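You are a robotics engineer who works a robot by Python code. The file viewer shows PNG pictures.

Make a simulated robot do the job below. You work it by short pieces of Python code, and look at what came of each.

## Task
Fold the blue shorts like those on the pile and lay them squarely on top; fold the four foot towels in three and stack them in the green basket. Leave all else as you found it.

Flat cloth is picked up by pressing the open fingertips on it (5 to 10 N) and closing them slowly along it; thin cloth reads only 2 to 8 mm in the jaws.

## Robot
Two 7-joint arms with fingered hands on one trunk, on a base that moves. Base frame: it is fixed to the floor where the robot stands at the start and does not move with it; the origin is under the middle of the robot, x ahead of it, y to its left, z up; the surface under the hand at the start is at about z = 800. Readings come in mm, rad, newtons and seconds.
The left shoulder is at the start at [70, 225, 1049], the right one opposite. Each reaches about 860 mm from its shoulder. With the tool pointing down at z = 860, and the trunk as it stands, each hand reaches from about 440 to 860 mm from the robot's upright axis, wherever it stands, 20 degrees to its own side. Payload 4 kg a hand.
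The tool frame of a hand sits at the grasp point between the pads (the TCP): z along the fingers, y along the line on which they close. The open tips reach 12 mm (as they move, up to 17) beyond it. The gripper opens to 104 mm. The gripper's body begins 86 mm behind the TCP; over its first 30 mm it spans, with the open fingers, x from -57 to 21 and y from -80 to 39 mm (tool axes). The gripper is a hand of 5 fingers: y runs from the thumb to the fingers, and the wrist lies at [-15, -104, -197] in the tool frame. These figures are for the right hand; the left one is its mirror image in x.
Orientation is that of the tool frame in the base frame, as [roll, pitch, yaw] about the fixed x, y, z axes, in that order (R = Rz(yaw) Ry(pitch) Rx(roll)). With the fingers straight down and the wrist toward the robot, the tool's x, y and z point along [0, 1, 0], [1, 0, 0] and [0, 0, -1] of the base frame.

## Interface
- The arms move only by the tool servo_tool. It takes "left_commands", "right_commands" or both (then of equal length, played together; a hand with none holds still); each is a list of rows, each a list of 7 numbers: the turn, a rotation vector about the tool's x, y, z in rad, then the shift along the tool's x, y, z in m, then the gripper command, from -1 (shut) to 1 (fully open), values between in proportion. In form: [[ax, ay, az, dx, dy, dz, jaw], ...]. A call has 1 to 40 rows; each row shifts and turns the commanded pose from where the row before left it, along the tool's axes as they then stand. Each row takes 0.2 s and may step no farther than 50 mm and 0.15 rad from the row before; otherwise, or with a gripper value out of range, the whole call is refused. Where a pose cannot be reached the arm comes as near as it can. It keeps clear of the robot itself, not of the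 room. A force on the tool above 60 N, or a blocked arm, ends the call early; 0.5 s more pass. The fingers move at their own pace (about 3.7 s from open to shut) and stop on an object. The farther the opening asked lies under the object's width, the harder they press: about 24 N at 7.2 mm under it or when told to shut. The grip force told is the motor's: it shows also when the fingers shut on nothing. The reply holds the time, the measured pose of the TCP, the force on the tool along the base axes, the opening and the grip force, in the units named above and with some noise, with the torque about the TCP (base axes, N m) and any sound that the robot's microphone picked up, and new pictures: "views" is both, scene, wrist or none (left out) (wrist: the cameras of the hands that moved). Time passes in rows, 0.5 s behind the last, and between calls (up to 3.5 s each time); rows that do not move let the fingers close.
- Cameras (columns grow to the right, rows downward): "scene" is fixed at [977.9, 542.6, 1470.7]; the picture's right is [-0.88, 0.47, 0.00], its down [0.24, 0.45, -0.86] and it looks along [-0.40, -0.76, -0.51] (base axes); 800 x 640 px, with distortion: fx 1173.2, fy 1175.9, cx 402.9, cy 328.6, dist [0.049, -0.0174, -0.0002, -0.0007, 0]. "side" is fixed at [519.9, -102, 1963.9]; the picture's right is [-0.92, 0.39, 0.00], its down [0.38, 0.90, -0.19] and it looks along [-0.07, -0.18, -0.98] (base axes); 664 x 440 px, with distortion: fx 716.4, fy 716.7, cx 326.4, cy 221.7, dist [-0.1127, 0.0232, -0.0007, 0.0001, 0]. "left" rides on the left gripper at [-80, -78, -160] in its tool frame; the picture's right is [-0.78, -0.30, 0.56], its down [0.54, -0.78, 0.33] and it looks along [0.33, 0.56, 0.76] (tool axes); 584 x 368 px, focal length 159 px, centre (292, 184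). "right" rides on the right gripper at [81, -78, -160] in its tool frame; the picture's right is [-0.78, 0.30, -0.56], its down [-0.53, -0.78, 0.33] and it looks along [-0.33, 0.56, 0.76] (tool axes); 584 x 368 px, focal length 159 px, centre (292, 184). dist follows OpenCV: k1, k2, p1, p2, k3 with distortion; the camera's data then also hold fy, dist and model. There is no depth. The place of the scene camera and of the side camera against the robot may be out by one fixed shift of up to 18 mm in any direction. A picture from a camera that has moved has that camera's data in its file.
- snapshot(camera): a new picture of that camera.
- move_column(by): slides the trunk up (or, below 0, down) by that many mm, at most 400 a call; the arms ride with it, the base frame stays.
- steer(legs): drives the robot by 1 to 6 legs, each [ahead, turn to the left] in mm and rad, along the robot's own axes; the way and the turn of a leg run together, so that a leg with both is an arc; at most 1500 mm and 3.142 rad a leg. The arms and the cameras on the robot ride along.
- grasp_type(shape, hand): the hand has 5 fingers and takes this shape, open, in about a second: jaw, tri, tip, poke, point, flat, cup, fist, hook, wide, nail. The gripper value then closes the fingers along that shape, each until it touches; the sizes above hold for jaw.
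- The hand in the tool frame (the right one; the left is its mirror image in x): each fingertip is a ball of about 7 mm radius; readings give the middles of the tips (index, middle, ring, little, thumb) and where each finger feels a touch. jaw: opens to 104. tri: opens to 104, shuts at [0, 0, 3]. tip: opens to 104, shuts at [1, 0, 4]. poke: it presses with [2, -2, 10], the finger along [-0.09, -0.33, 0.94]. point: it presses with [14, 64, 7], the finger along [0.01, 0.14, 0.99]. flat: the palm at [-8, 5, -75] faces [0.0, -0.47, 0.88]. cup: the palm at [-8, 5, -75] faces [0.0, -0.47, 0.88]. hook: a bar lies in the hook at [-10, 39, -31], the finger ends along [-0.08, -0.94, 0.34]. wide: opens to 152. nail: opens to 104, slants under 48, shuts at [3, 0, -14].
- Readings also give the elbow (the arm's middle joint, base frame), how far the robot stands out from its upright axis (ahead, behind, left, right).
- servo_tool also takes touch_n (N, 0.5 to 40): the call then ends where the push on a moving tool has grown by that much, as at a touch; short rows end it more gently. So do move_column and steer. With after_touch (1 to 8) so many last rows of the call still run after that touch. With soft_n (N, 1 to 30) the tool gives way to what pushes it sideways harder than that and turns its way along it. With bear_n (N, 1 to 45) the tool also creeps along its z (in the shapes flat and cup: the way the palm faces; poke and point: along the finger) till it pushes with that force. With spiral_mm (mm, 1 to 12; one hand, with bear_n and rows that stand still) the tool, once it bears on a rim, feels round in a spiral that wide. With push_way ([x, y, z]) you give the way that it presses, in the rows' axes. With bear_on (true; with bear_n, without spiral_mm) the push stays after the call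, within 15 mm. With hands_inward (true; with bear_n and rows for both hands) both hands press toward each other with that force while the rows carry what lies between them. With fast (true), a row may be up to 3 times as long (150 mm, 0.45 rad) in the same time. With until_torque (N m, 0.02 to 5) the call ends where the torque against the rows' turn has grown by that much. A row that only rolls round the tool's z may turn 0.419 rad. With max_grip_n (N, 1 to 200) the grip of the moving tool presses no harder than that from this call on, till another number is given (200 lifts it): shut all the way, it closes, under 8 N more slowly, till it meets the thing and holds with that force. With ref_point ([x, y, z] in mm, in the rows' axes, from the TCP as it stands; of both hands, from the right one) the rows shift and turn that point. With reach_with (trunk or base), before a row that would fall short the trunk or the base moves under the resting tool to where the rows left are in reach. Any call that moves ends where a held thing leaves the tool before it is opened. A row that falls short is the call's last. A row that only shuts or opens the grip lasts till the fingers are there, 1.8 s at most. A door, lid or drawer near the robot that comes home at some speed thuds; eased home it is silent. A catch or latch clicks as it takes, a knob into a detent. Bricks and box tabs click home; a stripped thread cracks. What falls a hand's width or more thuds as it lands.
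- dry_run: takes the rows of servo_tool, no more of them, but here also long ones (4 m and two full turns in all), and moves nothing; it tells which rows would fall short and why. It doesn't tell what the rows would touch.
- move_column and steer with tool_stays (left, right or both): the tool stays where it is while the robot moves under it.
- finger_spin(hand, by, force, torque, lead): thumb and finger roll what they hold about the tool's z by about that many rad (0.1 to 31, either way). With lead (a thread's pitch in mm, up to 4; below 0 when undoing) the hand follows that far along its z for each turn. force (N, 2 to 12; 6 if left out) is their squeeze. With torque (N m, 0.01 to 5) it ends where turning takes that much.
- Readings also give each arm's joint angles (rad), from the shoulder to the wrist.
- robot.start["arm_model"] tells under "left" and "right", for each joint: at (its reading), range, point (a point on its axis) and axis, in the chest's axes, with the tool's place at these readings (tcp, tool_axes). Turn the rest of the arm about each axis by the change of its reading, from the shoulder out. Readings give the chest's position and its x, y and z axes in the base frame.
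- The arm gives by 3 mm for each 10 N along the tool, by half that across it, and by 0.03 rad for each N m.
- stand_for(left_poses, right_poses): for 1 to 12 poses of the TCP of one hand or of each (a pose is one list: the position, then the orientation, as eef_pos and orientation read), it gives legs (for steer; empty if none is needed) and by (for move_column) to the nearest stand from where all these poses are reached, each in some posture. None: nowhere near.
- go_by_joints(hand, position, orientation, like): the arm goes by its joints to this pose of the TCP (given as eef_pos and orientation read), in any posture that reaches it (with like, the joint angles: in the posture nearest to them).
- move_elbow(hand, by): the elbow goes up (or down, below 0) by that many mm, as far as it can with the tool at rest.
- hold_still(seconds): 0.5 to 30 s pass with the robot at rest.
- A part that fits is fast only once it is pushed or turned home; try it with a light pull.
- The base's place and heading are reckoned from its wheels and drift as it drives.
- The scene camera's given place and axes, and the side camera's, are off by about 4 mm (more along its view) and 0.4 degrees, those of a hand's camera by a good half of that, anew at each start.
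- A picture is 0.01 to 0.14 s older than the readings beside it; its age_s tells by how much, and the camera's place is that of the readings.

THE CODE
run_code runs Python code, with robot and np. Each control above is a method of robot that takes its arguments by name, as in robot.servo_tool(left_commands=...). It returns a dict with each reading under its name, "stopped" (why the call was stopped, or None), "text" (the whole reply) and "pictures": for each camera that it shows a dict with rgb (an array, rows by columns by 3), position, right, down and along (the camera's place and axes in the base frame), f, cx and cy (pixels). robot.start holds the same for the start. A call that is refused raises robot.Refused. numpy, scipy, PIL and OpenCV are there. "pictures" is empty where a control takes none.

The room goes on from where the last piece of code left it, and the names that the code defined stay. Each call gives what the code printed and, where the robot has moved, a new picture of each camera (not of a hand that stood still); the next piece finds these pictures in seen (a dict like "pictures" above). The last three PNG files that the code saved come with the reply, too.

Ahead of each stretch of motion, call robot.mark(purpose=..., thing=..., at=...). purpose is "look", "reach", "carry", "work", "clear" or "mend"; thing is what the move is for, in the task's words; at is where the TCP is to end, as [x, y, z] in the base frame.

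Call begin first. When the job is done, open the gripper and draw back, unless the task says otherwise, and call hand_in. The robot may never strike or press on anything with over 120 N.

Request:
begin()

```text
The code runs in /workdir/runs/start0.
time_s: 0.0
left_eef_pos: [610.1, 30.3, 925.3]
left_orientation: [3.14, 0.002, 1.571]
left_wrist_force: [0.0, 0.0, 0.0]
left_ft_torque: [0.0, 0.0, 0.0]
left_grip_width: 103.6
left_grasp_force: 0.1
left_shape: jaw
left_fingertips: [[-6.2, 58.7, 2.6], [11.3, 59.6, 3.6], [28.2, 60.0, 0.2], [42.3, 57.0, -18.9], [0.0, -58.9, 1.5]]
left_joint angles: [1.368, 0.29, -1.068, 1.592, 0.763, -1.716, 1.025]
left_elbow: [387.0, 303.0, 994.0]
right_eef_pos: [430.7, -432.8, 1001.7]
right_orientation: [-3.142, -0.002, 1.573]
right_wrist_force: [0.0, 0.0, 0.0]
right_ft_torque: [0.0, 0.0, 0.0]
right_grip_width: 103.6
right_grasp_force: 0.1
right_shape: jaw
right_fingertips: [[6.3, 58.6, 3.2], [-11.3, 59.7, 3.6], [-28.0, 59.2, -0.2], [-43.5, 57.6, -19.2], [-0.1, -58.7, 1.9]]
right_joint angles: [0.421, 2.091, -0.272, 2.033, 1.876, -0.911, 0.342]
right_elbow: [23.0, -514.0, 1202.0]
trunk travel left (down, up): [-544.0, 396.0]
robot x, y, heading: [0.5, 4.6, -0.002]
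stands out: [690.0, 270.0, 380.0, 590.0]
chest position: [0.2, -0.2, 1048.9]
chest axes: [[1.0, 0.0, -0.0002], [0.0, 1.0, 0.0001], [0.0002, -0.0001, 1.0]]
at 0 s; pictures: scene, right, left, side
```

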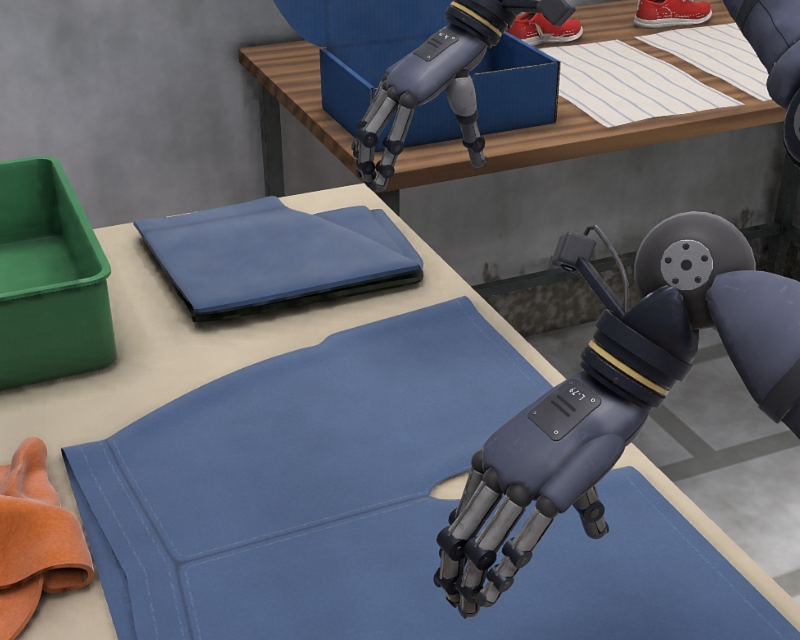

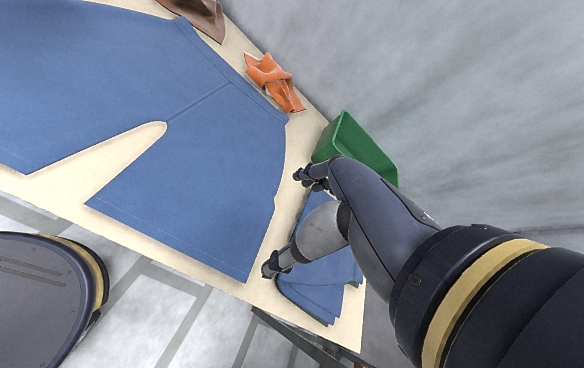

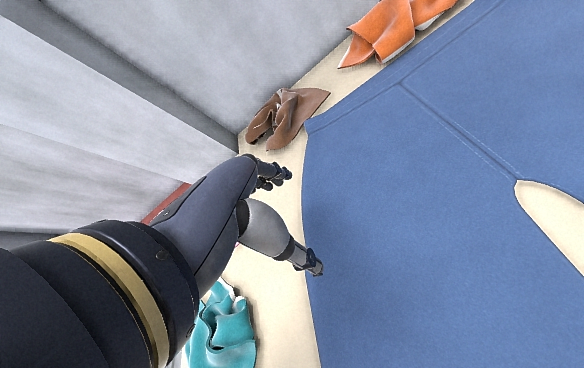

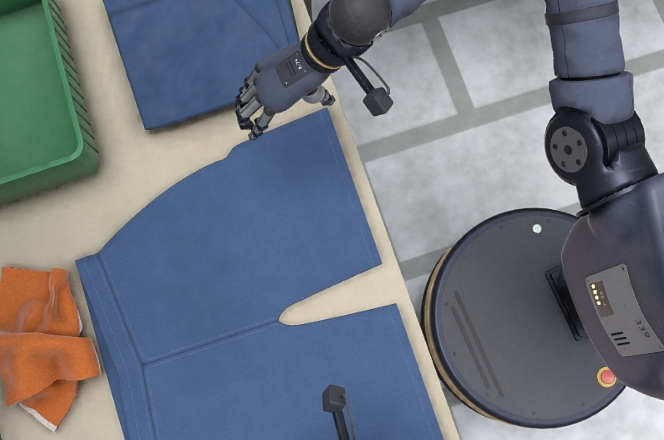

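```python
import numpy as np, cv2, json, os
from PIL import Image
s=robot.start
print(s.keys())
for k,v in s['pictures'].items():
    print(k,{a:(b if a!='rgb' else b.shape) for a,b in v.items()})
print(s['arm_model'])
print(os.getcwd(), os.listdir('.'))
for k,v in s['pictures'].items():
    im=Image.fromarray(v['rgb']); im=im.resize((im.width*2,im.height*2),Image.LANCZOS); im.save(f'/tmp/start_{k}.png')
```

```text
dict_keys(['stopped', 'text', 'time_s', 'left_eef_pos', 'left_orientation', 'left_wrist_force', 'left_ft_torque', 'left_grip_width', 'left_grasp_force', 'left_shape', 'left_fingertips', 'left_joint angles', 'left_elbow', 'right_eef_pos', 'right_orientation', 'right_wrist_force', 'right_ft_torque', 'right_grip_width', 'right_grasp_force', 'right_shape', 'right_fingertips', 'right_joint angles', 'right_elbow', 'trunk travel left (down, up)', 'robot x, y, heading', 'stands out', 'chest position', 'chest axes', 'pictures', 'arm_model'])
scene {'position': array([ 977.9,  542.6, 1470.7]), 'right': array([-0.8835,  0.4685,  0.    ]), 'down': array([ 0.2377,  0.4483, -0.8617]), 'along': array([-0.4037, -0.7613, -0.5074]), 'f': 1173.2, 'cx': 402.9, 'cy': 328.6, 'fy': 1175.9, 'dist': array([ 0.049 , -0.0174, -0.0002, -0.0007,  0.    ]), 'model': 'radial', 'age_s': 0.091, 'rgb': (640, 800, 3)}
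right {'position': array([ 352.7, -353.1, 1161.9]), 'right': array([ 0.2971, -0.7766,  0.5556]), 'down': array([-0.7764, -0.5352, -0.3328]), 'along': array([ 0.5558, -0.3325, -0.7619]), 'f': 158.6, 'cx': 292.0, 'cy': 184.0, 'age_s': 0.027, 'rgb': (368, 584, 3)}
left {'position': array([ 532.1,  -50.4, 1085.2]), 'right': array([-0.2967, -0.7767, -0.5557]), 'down': array([-0.7759,  0.5353, -0.3339]), 'along': array([ 0.5569,  0.3321, -0.7613]), 'f': 158.6, 'cx': 292.0, 'cy': 184.0, 'age_s': 0.026, 'rgb': (368, 584, 3)}
side {'position': array([ 519.9, -102. , 1963.9]), 'right': array([-0.9223,  0.3865,  0.    ]), 'down': array([ 0.3792,  0.9048, -0.1939]), 'along': array([-0.075 , -0.1789, -0.981 ]), 'f': 716.4, 'cx': 326.4, 'cy': 221.7, 'fy': 716.7, 'dist': array([-1.127e-01,  2.320e-02, -7.000e-04,  1.000e-04,  0.000e+00]), 'model': 'radial', 'age_s': 0.125, 'rgb': (440, 664, 3)}
{'left': {'at': [1.36904, 0.2899, -1.06744, 1.59244, 0.76201, -1.71653, 1.02503], 'range': [[-1.15192, 2.96706], [-0.40143, 2.56563], [-2.56563, 2.56563], [0.03491, 2.51327], [-2.86234, 2.86234], [-2.00713, 2.00713], [-3.00197, 3.00197]], 'point': [[69.8, 155.1, 0.1], [69.8, 225.1, 0.0], [162.8, 253.4, -19.0], [386.5, 302.7, -54.8], [437.3, 224.2, -16.2], [505.1, 46.0, 73.8], [538.3, 45.9, 29.9]], 'axis': [[0.0, -1.0, 0.0001], [0.2003, 0.0001, 0.9797], [-0.9389, -0.2858, 0.1919], [-0.0403, -0.4624, -0.8857], [-0.3215, 0.8453, -0.4267], [-0.6823, -0.5193, -0.5146], [-0.6029, 0.0016, 0.7978]], 'slides': [False, False, False, False, False, False, False], 'tcp': [609.8, 30.6, -123.3], 'tool_axes': [[0.0007, 1.0, -0.0015], [1.0, -0.0007, 0.0014], [0.0014, -0.0015, -1.0]]}, 'right': {'at': [0.42062, 2.09038, -0.27297, 2.03244, 1.87658, -0.91106, 0.34226], 'range': [[-1.15192, 2.96706], [-0.40143, 2.56563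], [-2.56563, 2.56563], [0.03491, 2.51327], [-2.86234, 2.86234], [-2.00713, 2.00713], [-3.00197, 3.00197]], 'point': [[69.8, -154.9, 0.1], [69.8, -224.9, 0.1], [49.8, -310.8, 45.0], [22.4, -514.0, 153.3], [123.0, -504.2, 158.9], [326.0, -448.0, 150.3], [359.1, -447.9, 106.4]], 'axis': [[0.0, -1.0, 0.0001], [-0.9128, -0.0001, -0.4084], [-0.2028, -0.868, 0.4533], [-0.0953, 0.4782, 0.8731], [0.9629, 0.2668, -0.041], [0.2696, -0.9419, 0.2005], [0.602, 0.0023, -0.7985]], 'slides': [False, False, False, False, False, False, False], 'tcp': [430.4, -432.5, -46.9], 'tool_axes': [[-0.0017, 1.0, 0.0016], [1.0, 0.0017, 0.0002], [0.0002, 0.0016, -1.0]]}}
/workdir/runs/start0 ['now.json', '.link', '.new', '.mark', '.shown', 'printed.txt', 'pics']
at 0 s; pictures: start_right.png, start_left.png, start_side.png
```

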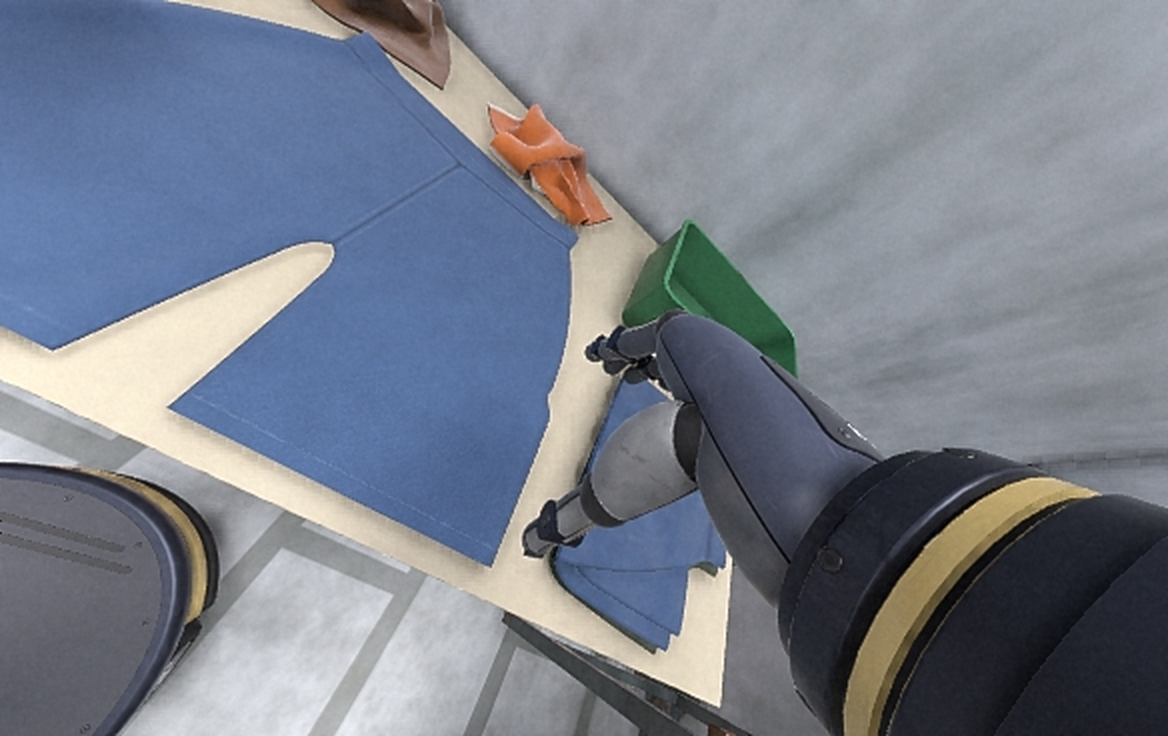

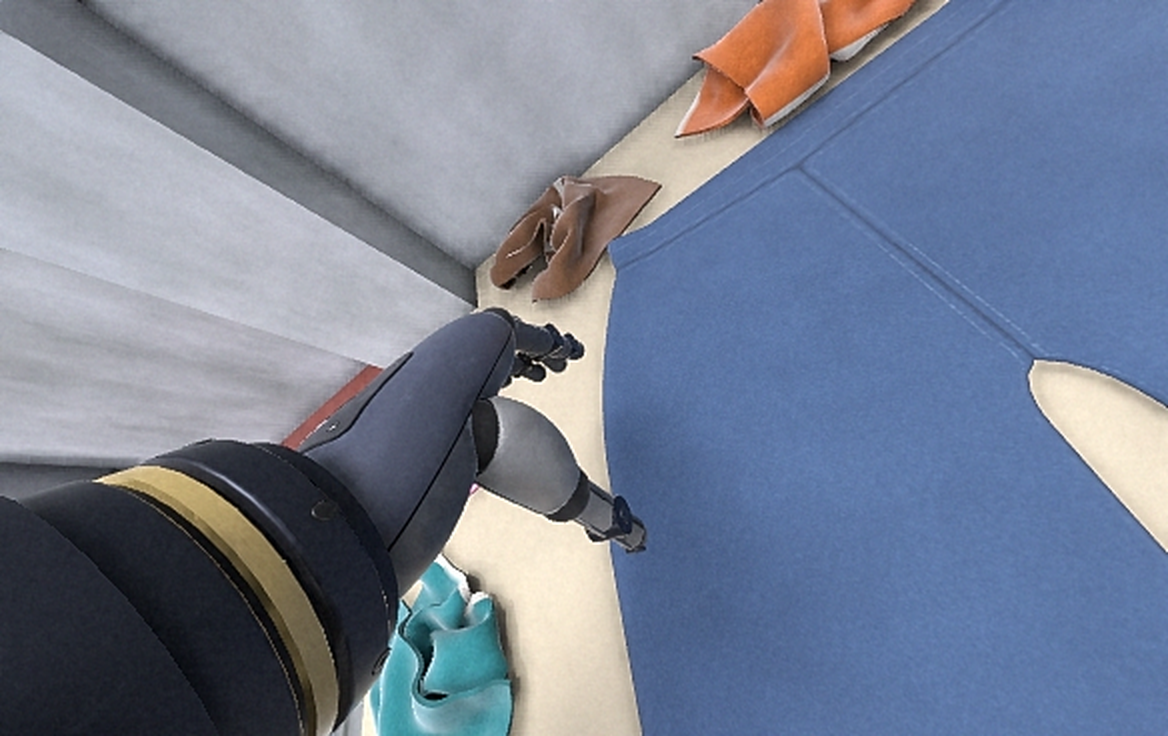

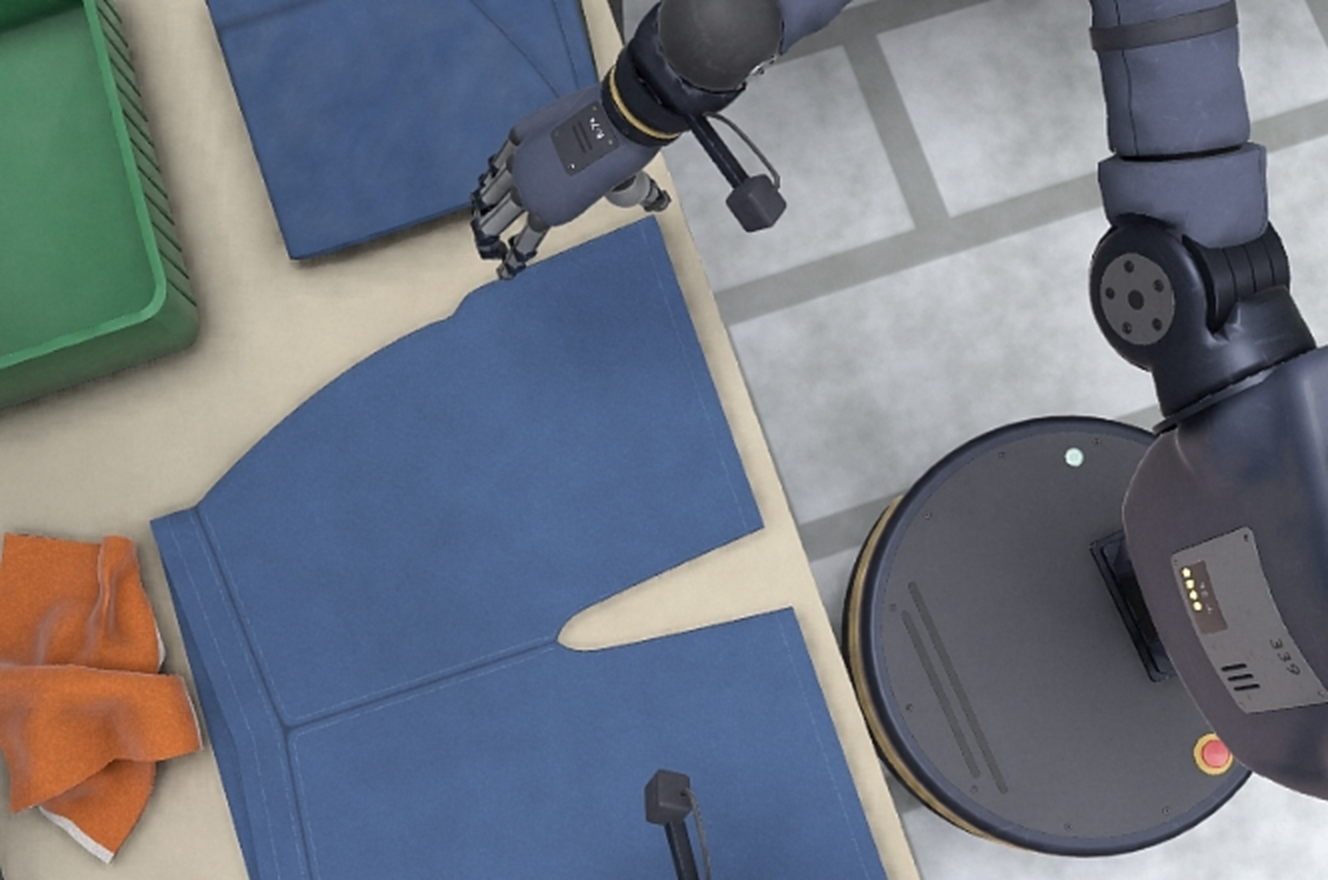

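```python
from scipy.spatial.transform import Rotation as Rot
from PIL import ImageDraw
def camR(c):
    R=np.array([c['right'],c['down'],c['along']],float)
    U,S,Vt=np.linalg.svd(R); return U@Vt
def proj(c,P):
    P=np.asarray(P,float); sh=P.shape[:-1]; P=P.reshape(-1,3)
    q=(P-np.array(c['position']))@camR(c).T
    z=q[:,2]; x=q[:,0]/z; y=q[:,1]/z
    if 'dist' in c:
        k1,k2,p1,p2,k3=c['dist']; r2=x*x+y*y
        d=1+k1*r2+k2*r2**2+k3*r2**3
        bad=r2>0.6
        x,y=x*d+2*p1*x*y+p2*(r2+2*x*x), y*d+p1*(r2+2*y*y)+2*p2*x*y
        x[bad]=1e3
    u=c['f']*x+c['cx']; v=c.get('fy',c['f'])*y+c['cy']
    u[z<=1]=-1e4
    return np.stack([u,v],-1).reshape(sh+(2,))
def ray(c,u,v):
    x=(u-c['cx'])/c['f']; y=(v-c['cy'])/c.get('fy',c['f'])
    if 'dist' in c:
        K=np.array([[c['f'],0,c['cx']],[0,c['fy'],c['cy']],[0,0,1]])
        x,y=cv2.undistortPoints(np.array([[[u,v]]],float),K,np.array(c['dist'],float))[0,0]
    d=camR(c).T@np.array([x,y,1.]); return d/np.linalg.norm(d)
def unp(c,u,v,z=800.):
    d=ray(c,u,v); p=np.array(c['position'],float); return p+d*(z-p[2])/d[2]
def tri(obs):
    A=np.zeros((3,3)); b=np.zeros(3)
    for c,u,v in obs:
        d=ray(c,u,v); M=np.eye(3)-np.outer(d,d); A+=M; b+=M@np.array(c['position'])
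    P=np.linalg.solve(A,b)
    return P,[np.round(proj(c,P)-[u,v],1) for c,u,v in obs]
def ortho(c,xr=(200,1150),yr=(-850,750),z=800.,s=1.0,grid=100,name=None):
    # picture: up = +x, left = +y
    xs=np.arange(xr[1],xr[0],-1/s); ys=np.arange(yr[1],yr[0],-1/s)
    X,Y=np.meshgrid(xs,ys,indexing='ij')
    uv=proj(c,np.stack([X,Y,np.full_like(X,z)],-1)).astype(np.float32)
    im=cv2.remap(c['rgb'],uv[...,0],uv[...,1],cv2.INTER_CUBIC)
    im=Image.fromarray(im)
    if grid:
        d=ImageDraw.Draw(im,'RGBA')
        for x in range(int(np.ceil(xr[0]/grid)*grid),int(xr[1])+1,grid):
            r=(xr[1]-x)*s; d.line([(0,r),(im.width,r)],fill=(255,255,0,70)); d.text((2,r+1),str(x),fill=(255,0,0,255))
        for y in range(int(np.ceil(yr[0]/grid)*grid),int(yr[1])+1,grid):
            r=(yr[1]-y)*s; d.line([(r,0),(r,im.height)],fill=(255,255,0,70)); d.text((r+2,2),str(y),fill=(255,0,0,255))
    if name: im.save(f'/tmp/{name}.png')
    return im
P0=s['pictures']
for k in ['scene','side','left','right']:
    ortho(P0[k],s=0.9,name='o_'+k)
```

```text
at 0 s; pictures: o_side.png, o_left.png, o_right.png
```

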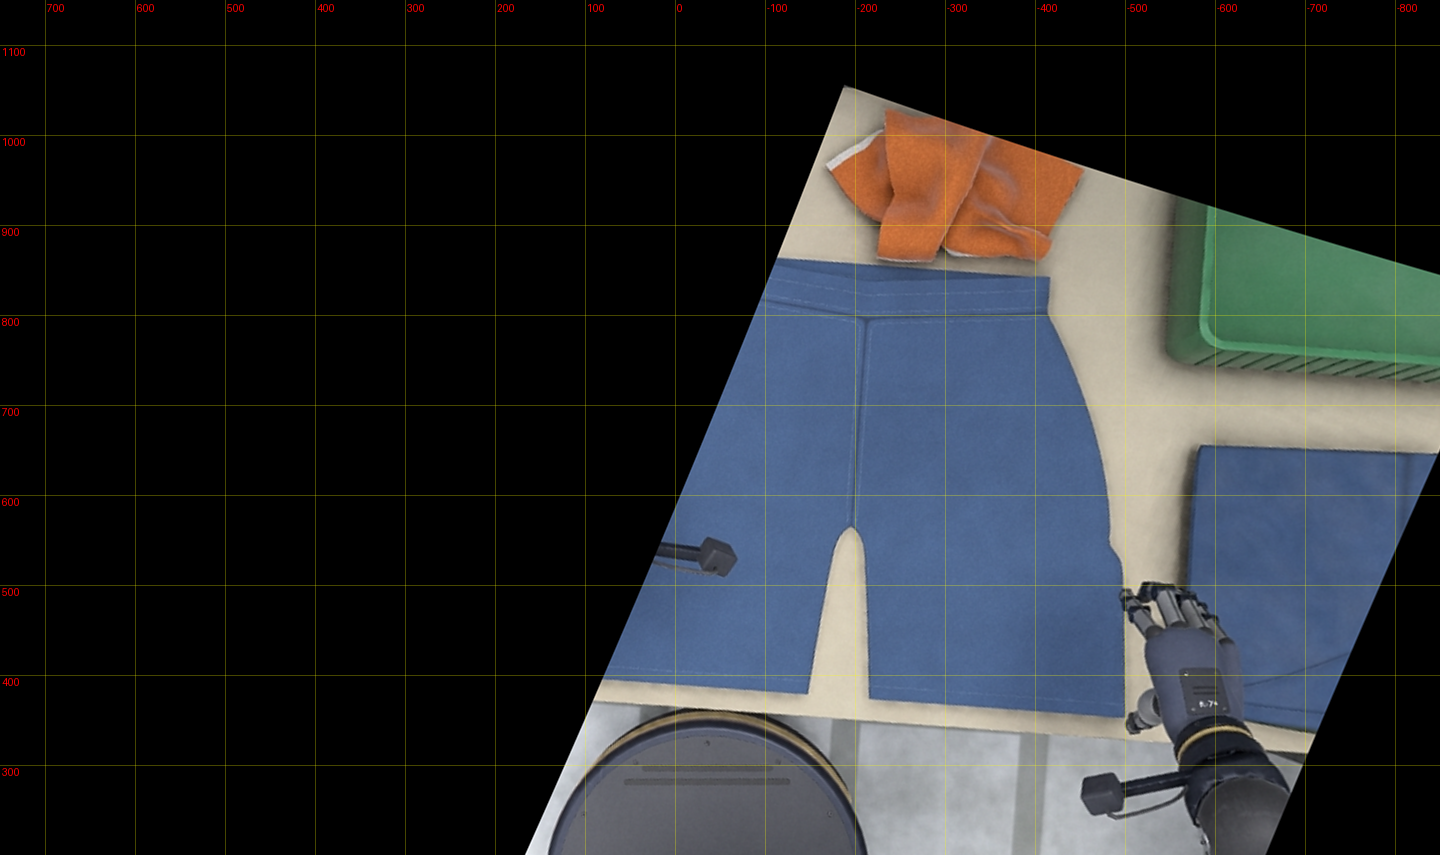

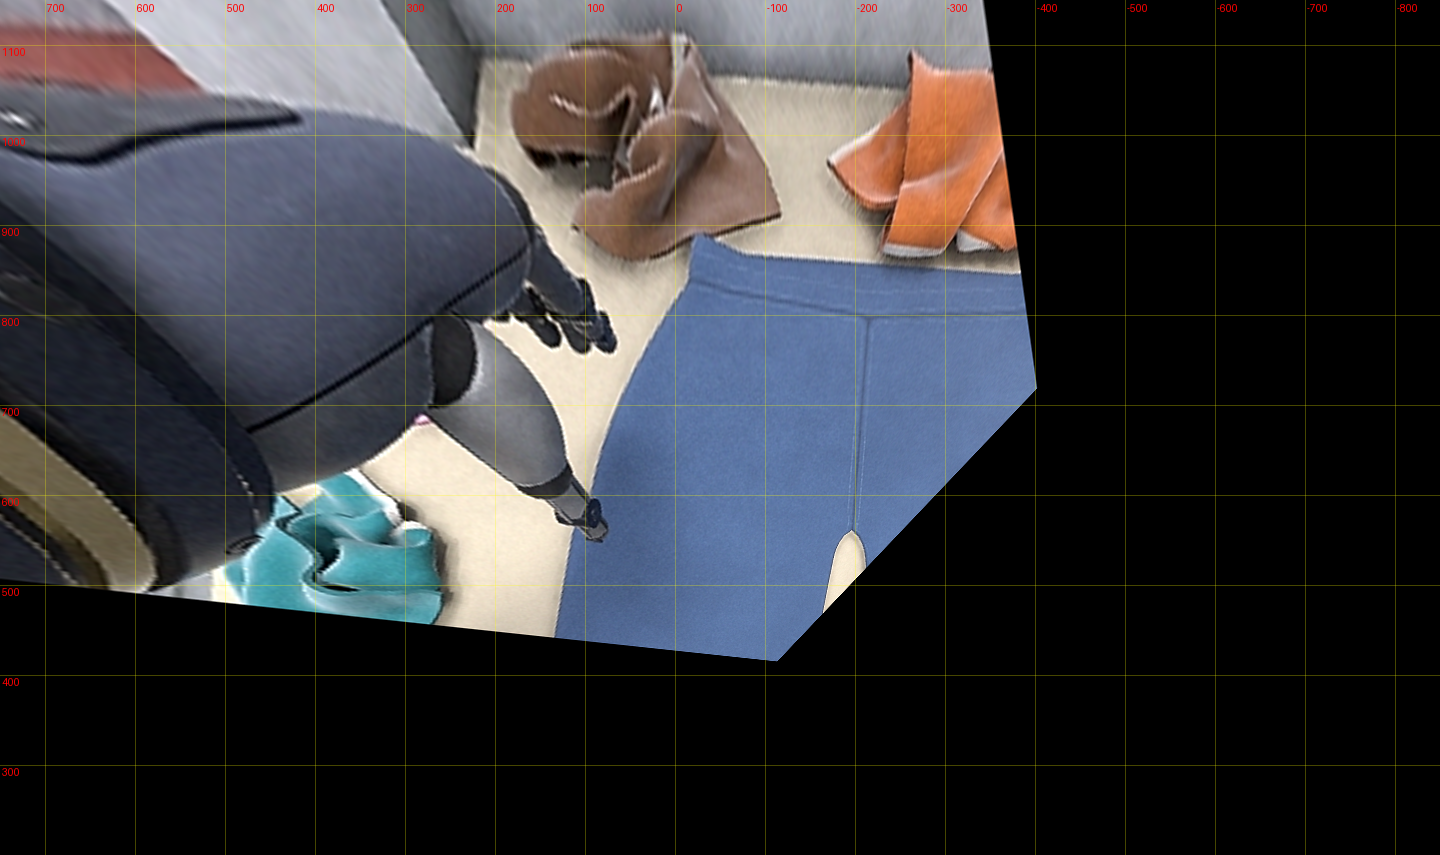

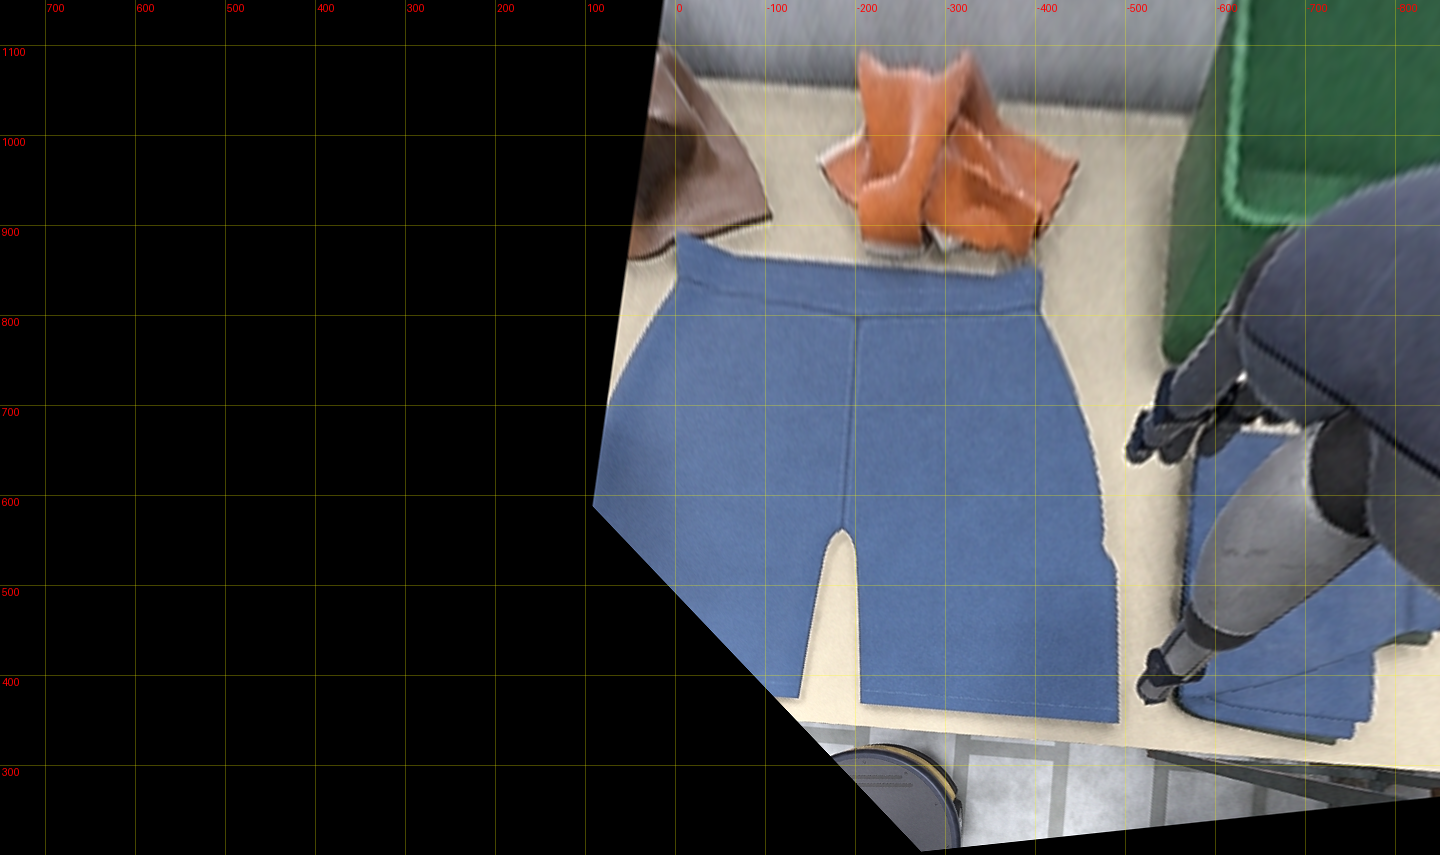

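View /tmp/o_scene.png

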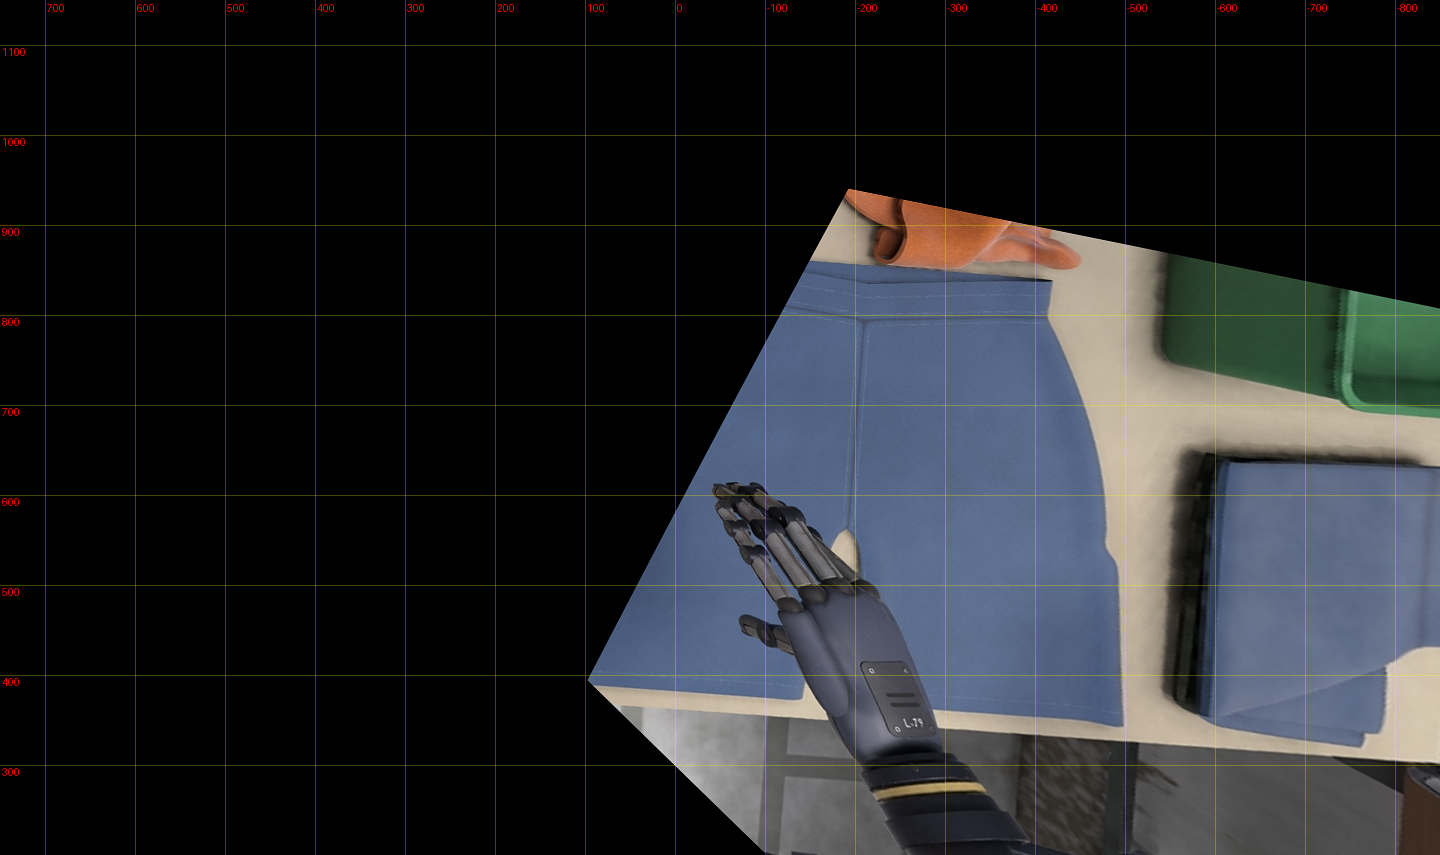

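```python
def crop(c,box,k,name,gain=1.0):
    im=Image.fromarray(np.clip(c['rgb'].astype(float)*gain,0,255).astype(np.uint8)).crop(box); im=im.resize((int(im.width*k),int(im.height*k)),Image.BICUBIC); im.save(f'/tmp/{name}.png'); return im
def avgsnap(cam,n=6):
    ps=[robot.snapshot(camera=cam)['pictures'][cam] for i in range(n)]
    c=dict(ps[-1]); c['rgb']=np.mean([p['rgb'].astype(float) for p in ps],0).round().astype(np.uint8); return c
A={k:avgsnap(k,4) for k in ['scene','side','right','left']}
crop(A['scene'],(110,170,450,340),4,'c1',1.4)
crop(A['right'],(255,170,385,350),6,'c2')
ortho(A['scene'],xr=(250,750),yr=(-1000,-500),z=822,s=2,grid=50,name='c3')
```

```text
at 0 s; pictures: c1.png, c2.png, c3.png
```

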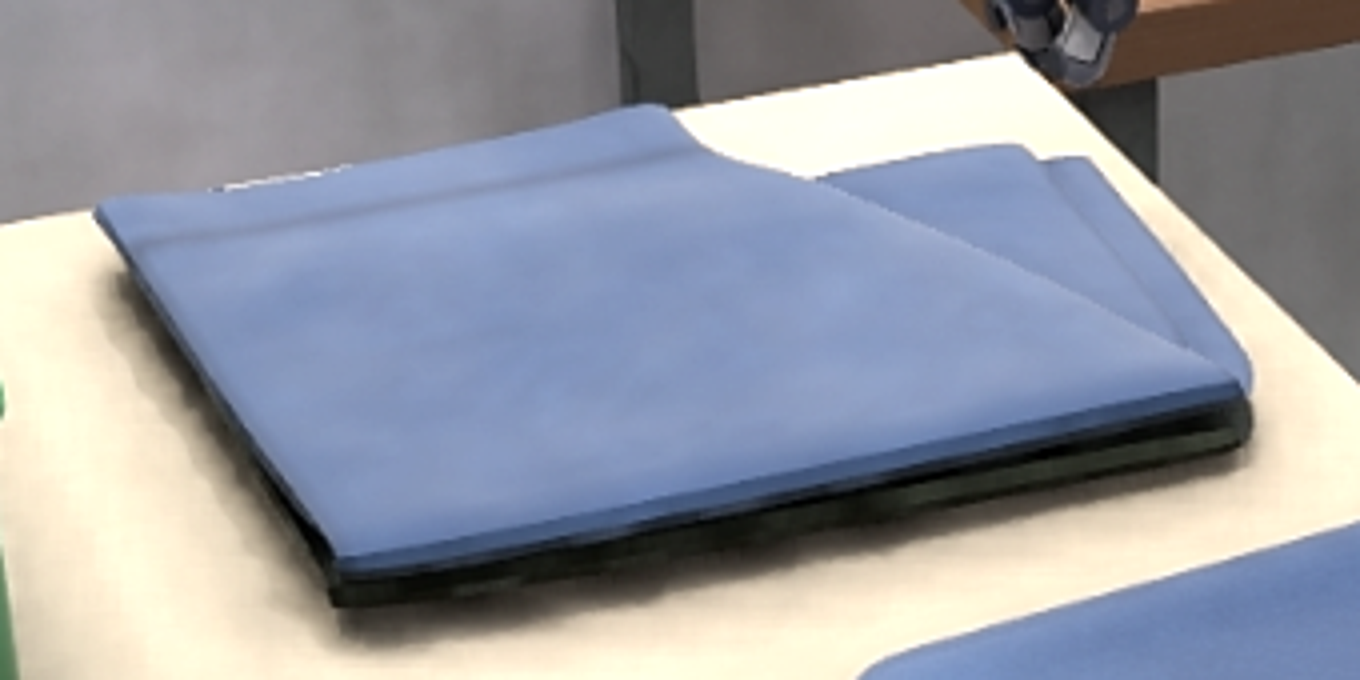

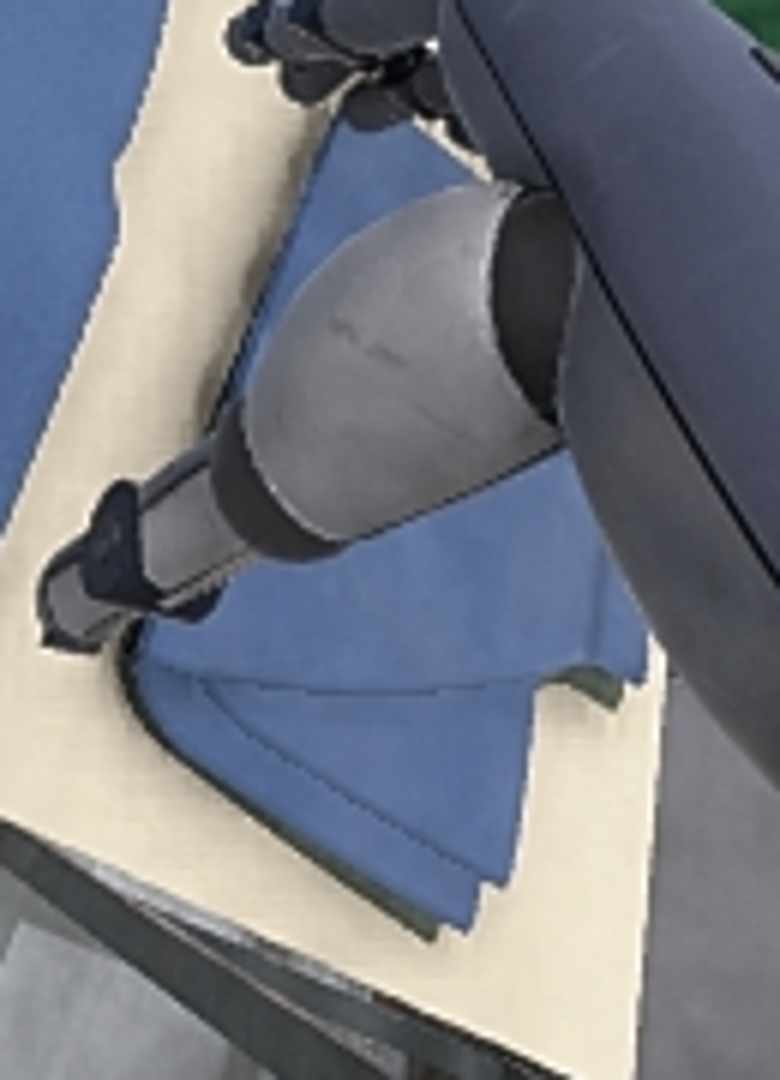

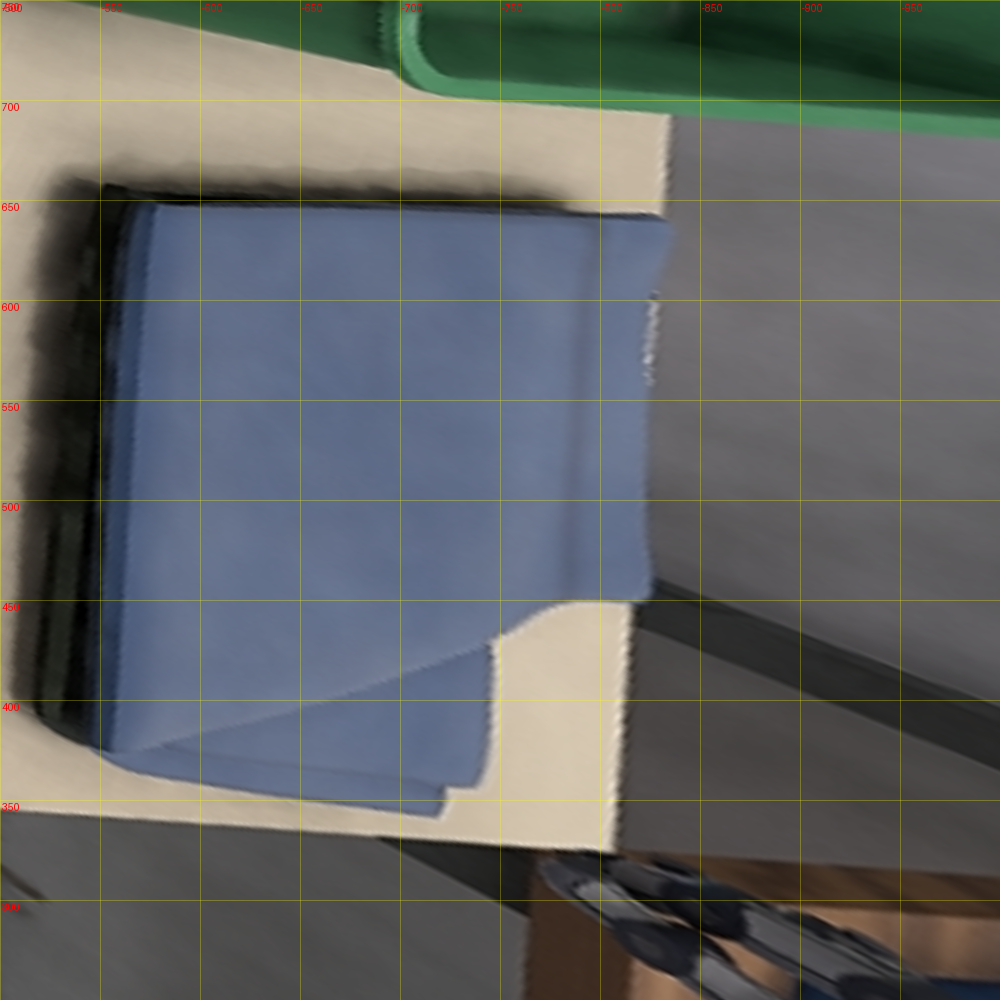

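```python
import time
crop(A['scene'],(0,410,260,640),4,'c1',1.3)
crop(A['scene'],(240,280,520,420),4,'c2',1.3)
crop(A['left'],(130,60,360,368),3.5,'c3')
```

```text
at 0 s; pictures: c1.png, c2.png, c3.png
```

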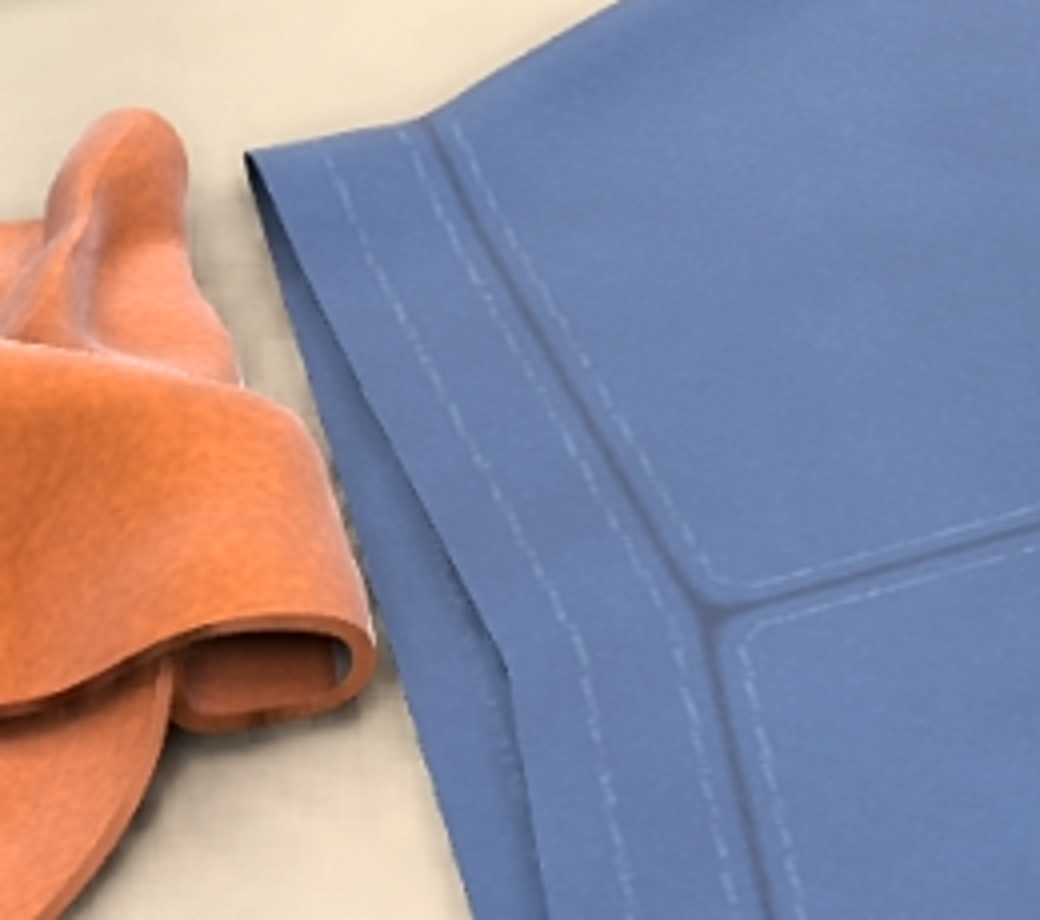

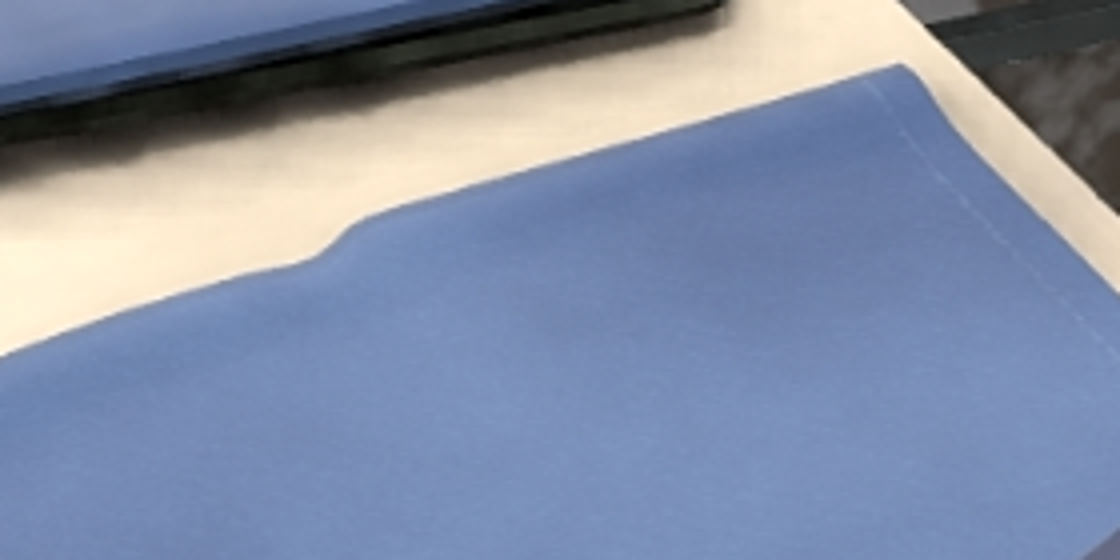

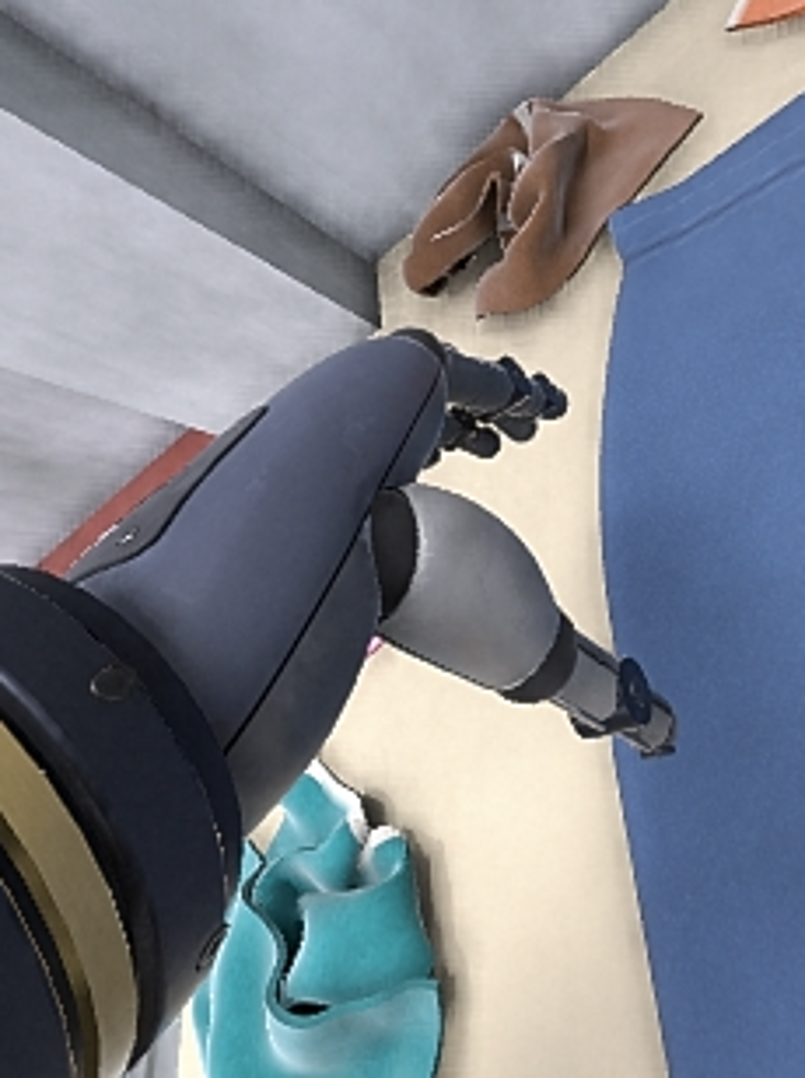

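```python
from scipy.optimize import least_squares
from scipy.spatial.transform import Slerp
AM=s['arm_model']
def rodr(a,t):
    K=np.array([[0,-a[2],a[1]],[a[2],0,-a[0]],[-a[1],a[0],0]]); return np.eye(3)+np.sin(t)*K+(1-np.cos(t))*K@K
MD={}
for h in ['left','right']:
    m=AM[h]; ax=np.array(m['axis']); ax/=np.linalg.norm(ax,axis=1)[:,None]
    MD[h]=dict(at=np.array(m['at']),rng=np.array(m['range']),pt=np.array(m['point']),ax=ax,tcp=np.array(m['tcp']),R=Rot.from_matrix(np.array(m['tool_axes']).T).as_matrix())
def fk(h,q,full=False):
    m=MD[h]; R=np.eye(3); t=np.zeros(3); pts=[]; axs=[]
    for i in range(7):
        pts.append(R@m['pt'][i]+t); axs.append(R@m['ax'][i])
        Ri=rodr(m['ax'][i],q[i]-m['at'][i]); ti=m['pt'][i]-Ri@m['pt'][i]
        t=R@ti+t; R=R@Ri
    p=R@m['tcp']+t; Rt=R@m['R']
    return (p,Rt,np.array(pts),np.array(axs)) if full else (p,Rt)
def ik(h,p,R,q0,it=60,w0=0.0):
    m=MD[h]; q=np.array(q0,float); lo=m['rng'][:,0]+0.04; hi=m['rng'][:,1]-0.04
    for k in range(it):
        pp,RR,pts,axs=fk(h,q,True)
        e=np.r_[(p-pp)/300,Rot.from_matrix(R@RR.T).as_rotvec()]
        if np.abs(e).max()<1e-3 : break
        J=np.vstack([np.cross(axs,pp-pts).T/300,axs.T])
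        W=np.ones(7)
        for rep in range(2):
            Jw=J*W; dq=W*(Jw.T@np.linalg.solve(Jw@Jw.T+1e-3*np.eye(6),e))
            bl=((q<=lo+1e-6)&(dq<0))|((q>=hi-1e-6)&(dq>0))
            if not bl.any(): break
            W[bl]=0
        dq*=min(1,0.3/np.abs(dq).max()); q=np.clip(q+dq,lo,hi)
    pp,RR=fk(h,q)
    return q,np.linalg.norm(p-pp),np.linalg.norm(Rot.from_matrix(R@RR.T).as_rotvec())
def Rz(a): return rodr([0,0,1],a)
def Rx(a): return rodr([1,0,0],a)
def Ry(a): return rodr([0,1,0],a)
RD=np.array([[0,1,0],[1,0,0],[0,0,-1.]]).T
def ori(yaw,pitch=0,roll=0):
    # yaw (deg): heading of the tool's y (thumb->fingers). pitch>0: fingers lean ahead (along tool y). roll: about tool y
    return Rz(np.radians(yaw))@RD@Rx(-np.radians(pitch))@Ry(np.radians(roll))
print(np.round(ori(0,30),2))
for h in ['left','right']:
    print(fk(h,s[h+'_joint angles'],True)[2].round(), s[h+'_elbow'])
print(s['text'])
print([a for a in dir(robot) if not a.startswith('_')])
r=robot.dry_run(left_commands=[[0,0,0,0,0.3,0,1]]); print(r)
```

```text
[[ 0.    0.87  0.5 ]
 [ 1.    0.    0.  ]
 [ 0.    0.5  -0.87]]
[[ 70. 155.   0.]
 [ 70. 225.   0.]
 [163. 253. -19.]
 [386. 303. -55.]
 [437. 224. -17.]
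 [505.  46.  73.]
 [538.  46.  29.]] [387.0, 303.0, 994.0]
[[  70. -155.    0.]
 [  70. -225.    0.]
 [  50. -311.   45.]
 [  22. -514.  153.]
 [ 123. -504.  159.]
 [ 326. -448.  151.]
 [ 359. -448.  107.]] [23.0, -514.0, 1202.0]
time_s: 0.0
left_eef_pos: [610.1, 30.3, 925.3]
left_orientation: [3.14, 0.002, 1.571]
left_wrist_force: [0.0, 0.0, 0.0]
left_ft_torque: [0.0, 0.0, 0.0]
left_grip_width: 103.6
left_grasp_force: 0.1
left_shape: jaw
left_fingertips: [[-6.2, 58.7, 2.6], [11.3, 59.6, 3.6], [28.2, 60.0, 0.2], [42.3, 57.0, -18.9], [0.0, -58.9, 1.5]]
left_joint angles: [1.368, 0.29, -1.068, 1.592, 0.763, -1.716, 1.025]
left_elbow: [387.0, 303.0, 994.0]
right_eef_pos: [430.7, -432.8, 1001.7]
right_orientation: [-3.142, -0.002, 1.573]
right_wrist_force: [0.0, 0.0, 0.0]
right_ft_torque: [0.0, 0.0, 0.0]
right_grip_width: 103.6
right_grasp_force: 0.1
right_shape: jaw
right_fingertips: [[6.3, 58.6, 3.2], [-11.3, 59.7, 3.6], [-28.0, 59.2, -0.2], [-43.5, 57.6, -19.2], [-0.1, -58.7, 1.9]]
right_joint angles: [0.421, 2.091, -0.272, 2.033, 1.876, -0.911, 0.342]
right_elbow: [23.0, -514.0, 1202.0]
trunk travel left (down, up): [-544.0, 396.0]
robot x, y, heading: [0.5, 4.6, -0.002]
stands out: [690.0, 270.0, 380.0, 590.0]
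chest position: [0.2, -0.2, 1048.9]
chest axes: [[1.0, 0.0, -0.0002], [0.0, 1.0, 0.0001], [0.0002, -0.0001, 1.0]]
['Refused', 'start']
{'stopped': None, 'text': 'left hand would fall short: row 1 (row 1: the arm is stretched; short by 124.0 mm and 0.0 rad; no clear posture reaches the last pose from here; it does with the base 200.0 mm ahead and 0.0 to the left; with reach_with the robot looks for a place from which the rows are in reach)\nleft fingertips at the last pose, as now bent (base frame): [[968.0, 24.0, 923.0], [969.0, 41.0, 922.0], [970.0, 58.0, 926.0], [967.0, 73.0, 945.0], [851.0, 30.0, 924.0]]', 'left hand would fall short': 'row 1 (row 1: the arm is stretched; short by 124.0 mm and 0.0 rad; no clear posture reaches the last pose from here; it does with the base 200.0 mm ahead and 0.0 to the left; with reach_with the robot looks for a place from which the rows are in reach)', 'left fingertips at the last pose, as now bent (base frame)': [[968.0, 24.0, 923.0], [969.0, 41.0, 922.0], [970.0, 58.0, 926.0], [967.0, 73.0, 945.0], [851.0, 30.0, 924.0]], 'pictures': {}}
at 0 s; pictures: scene, side
```

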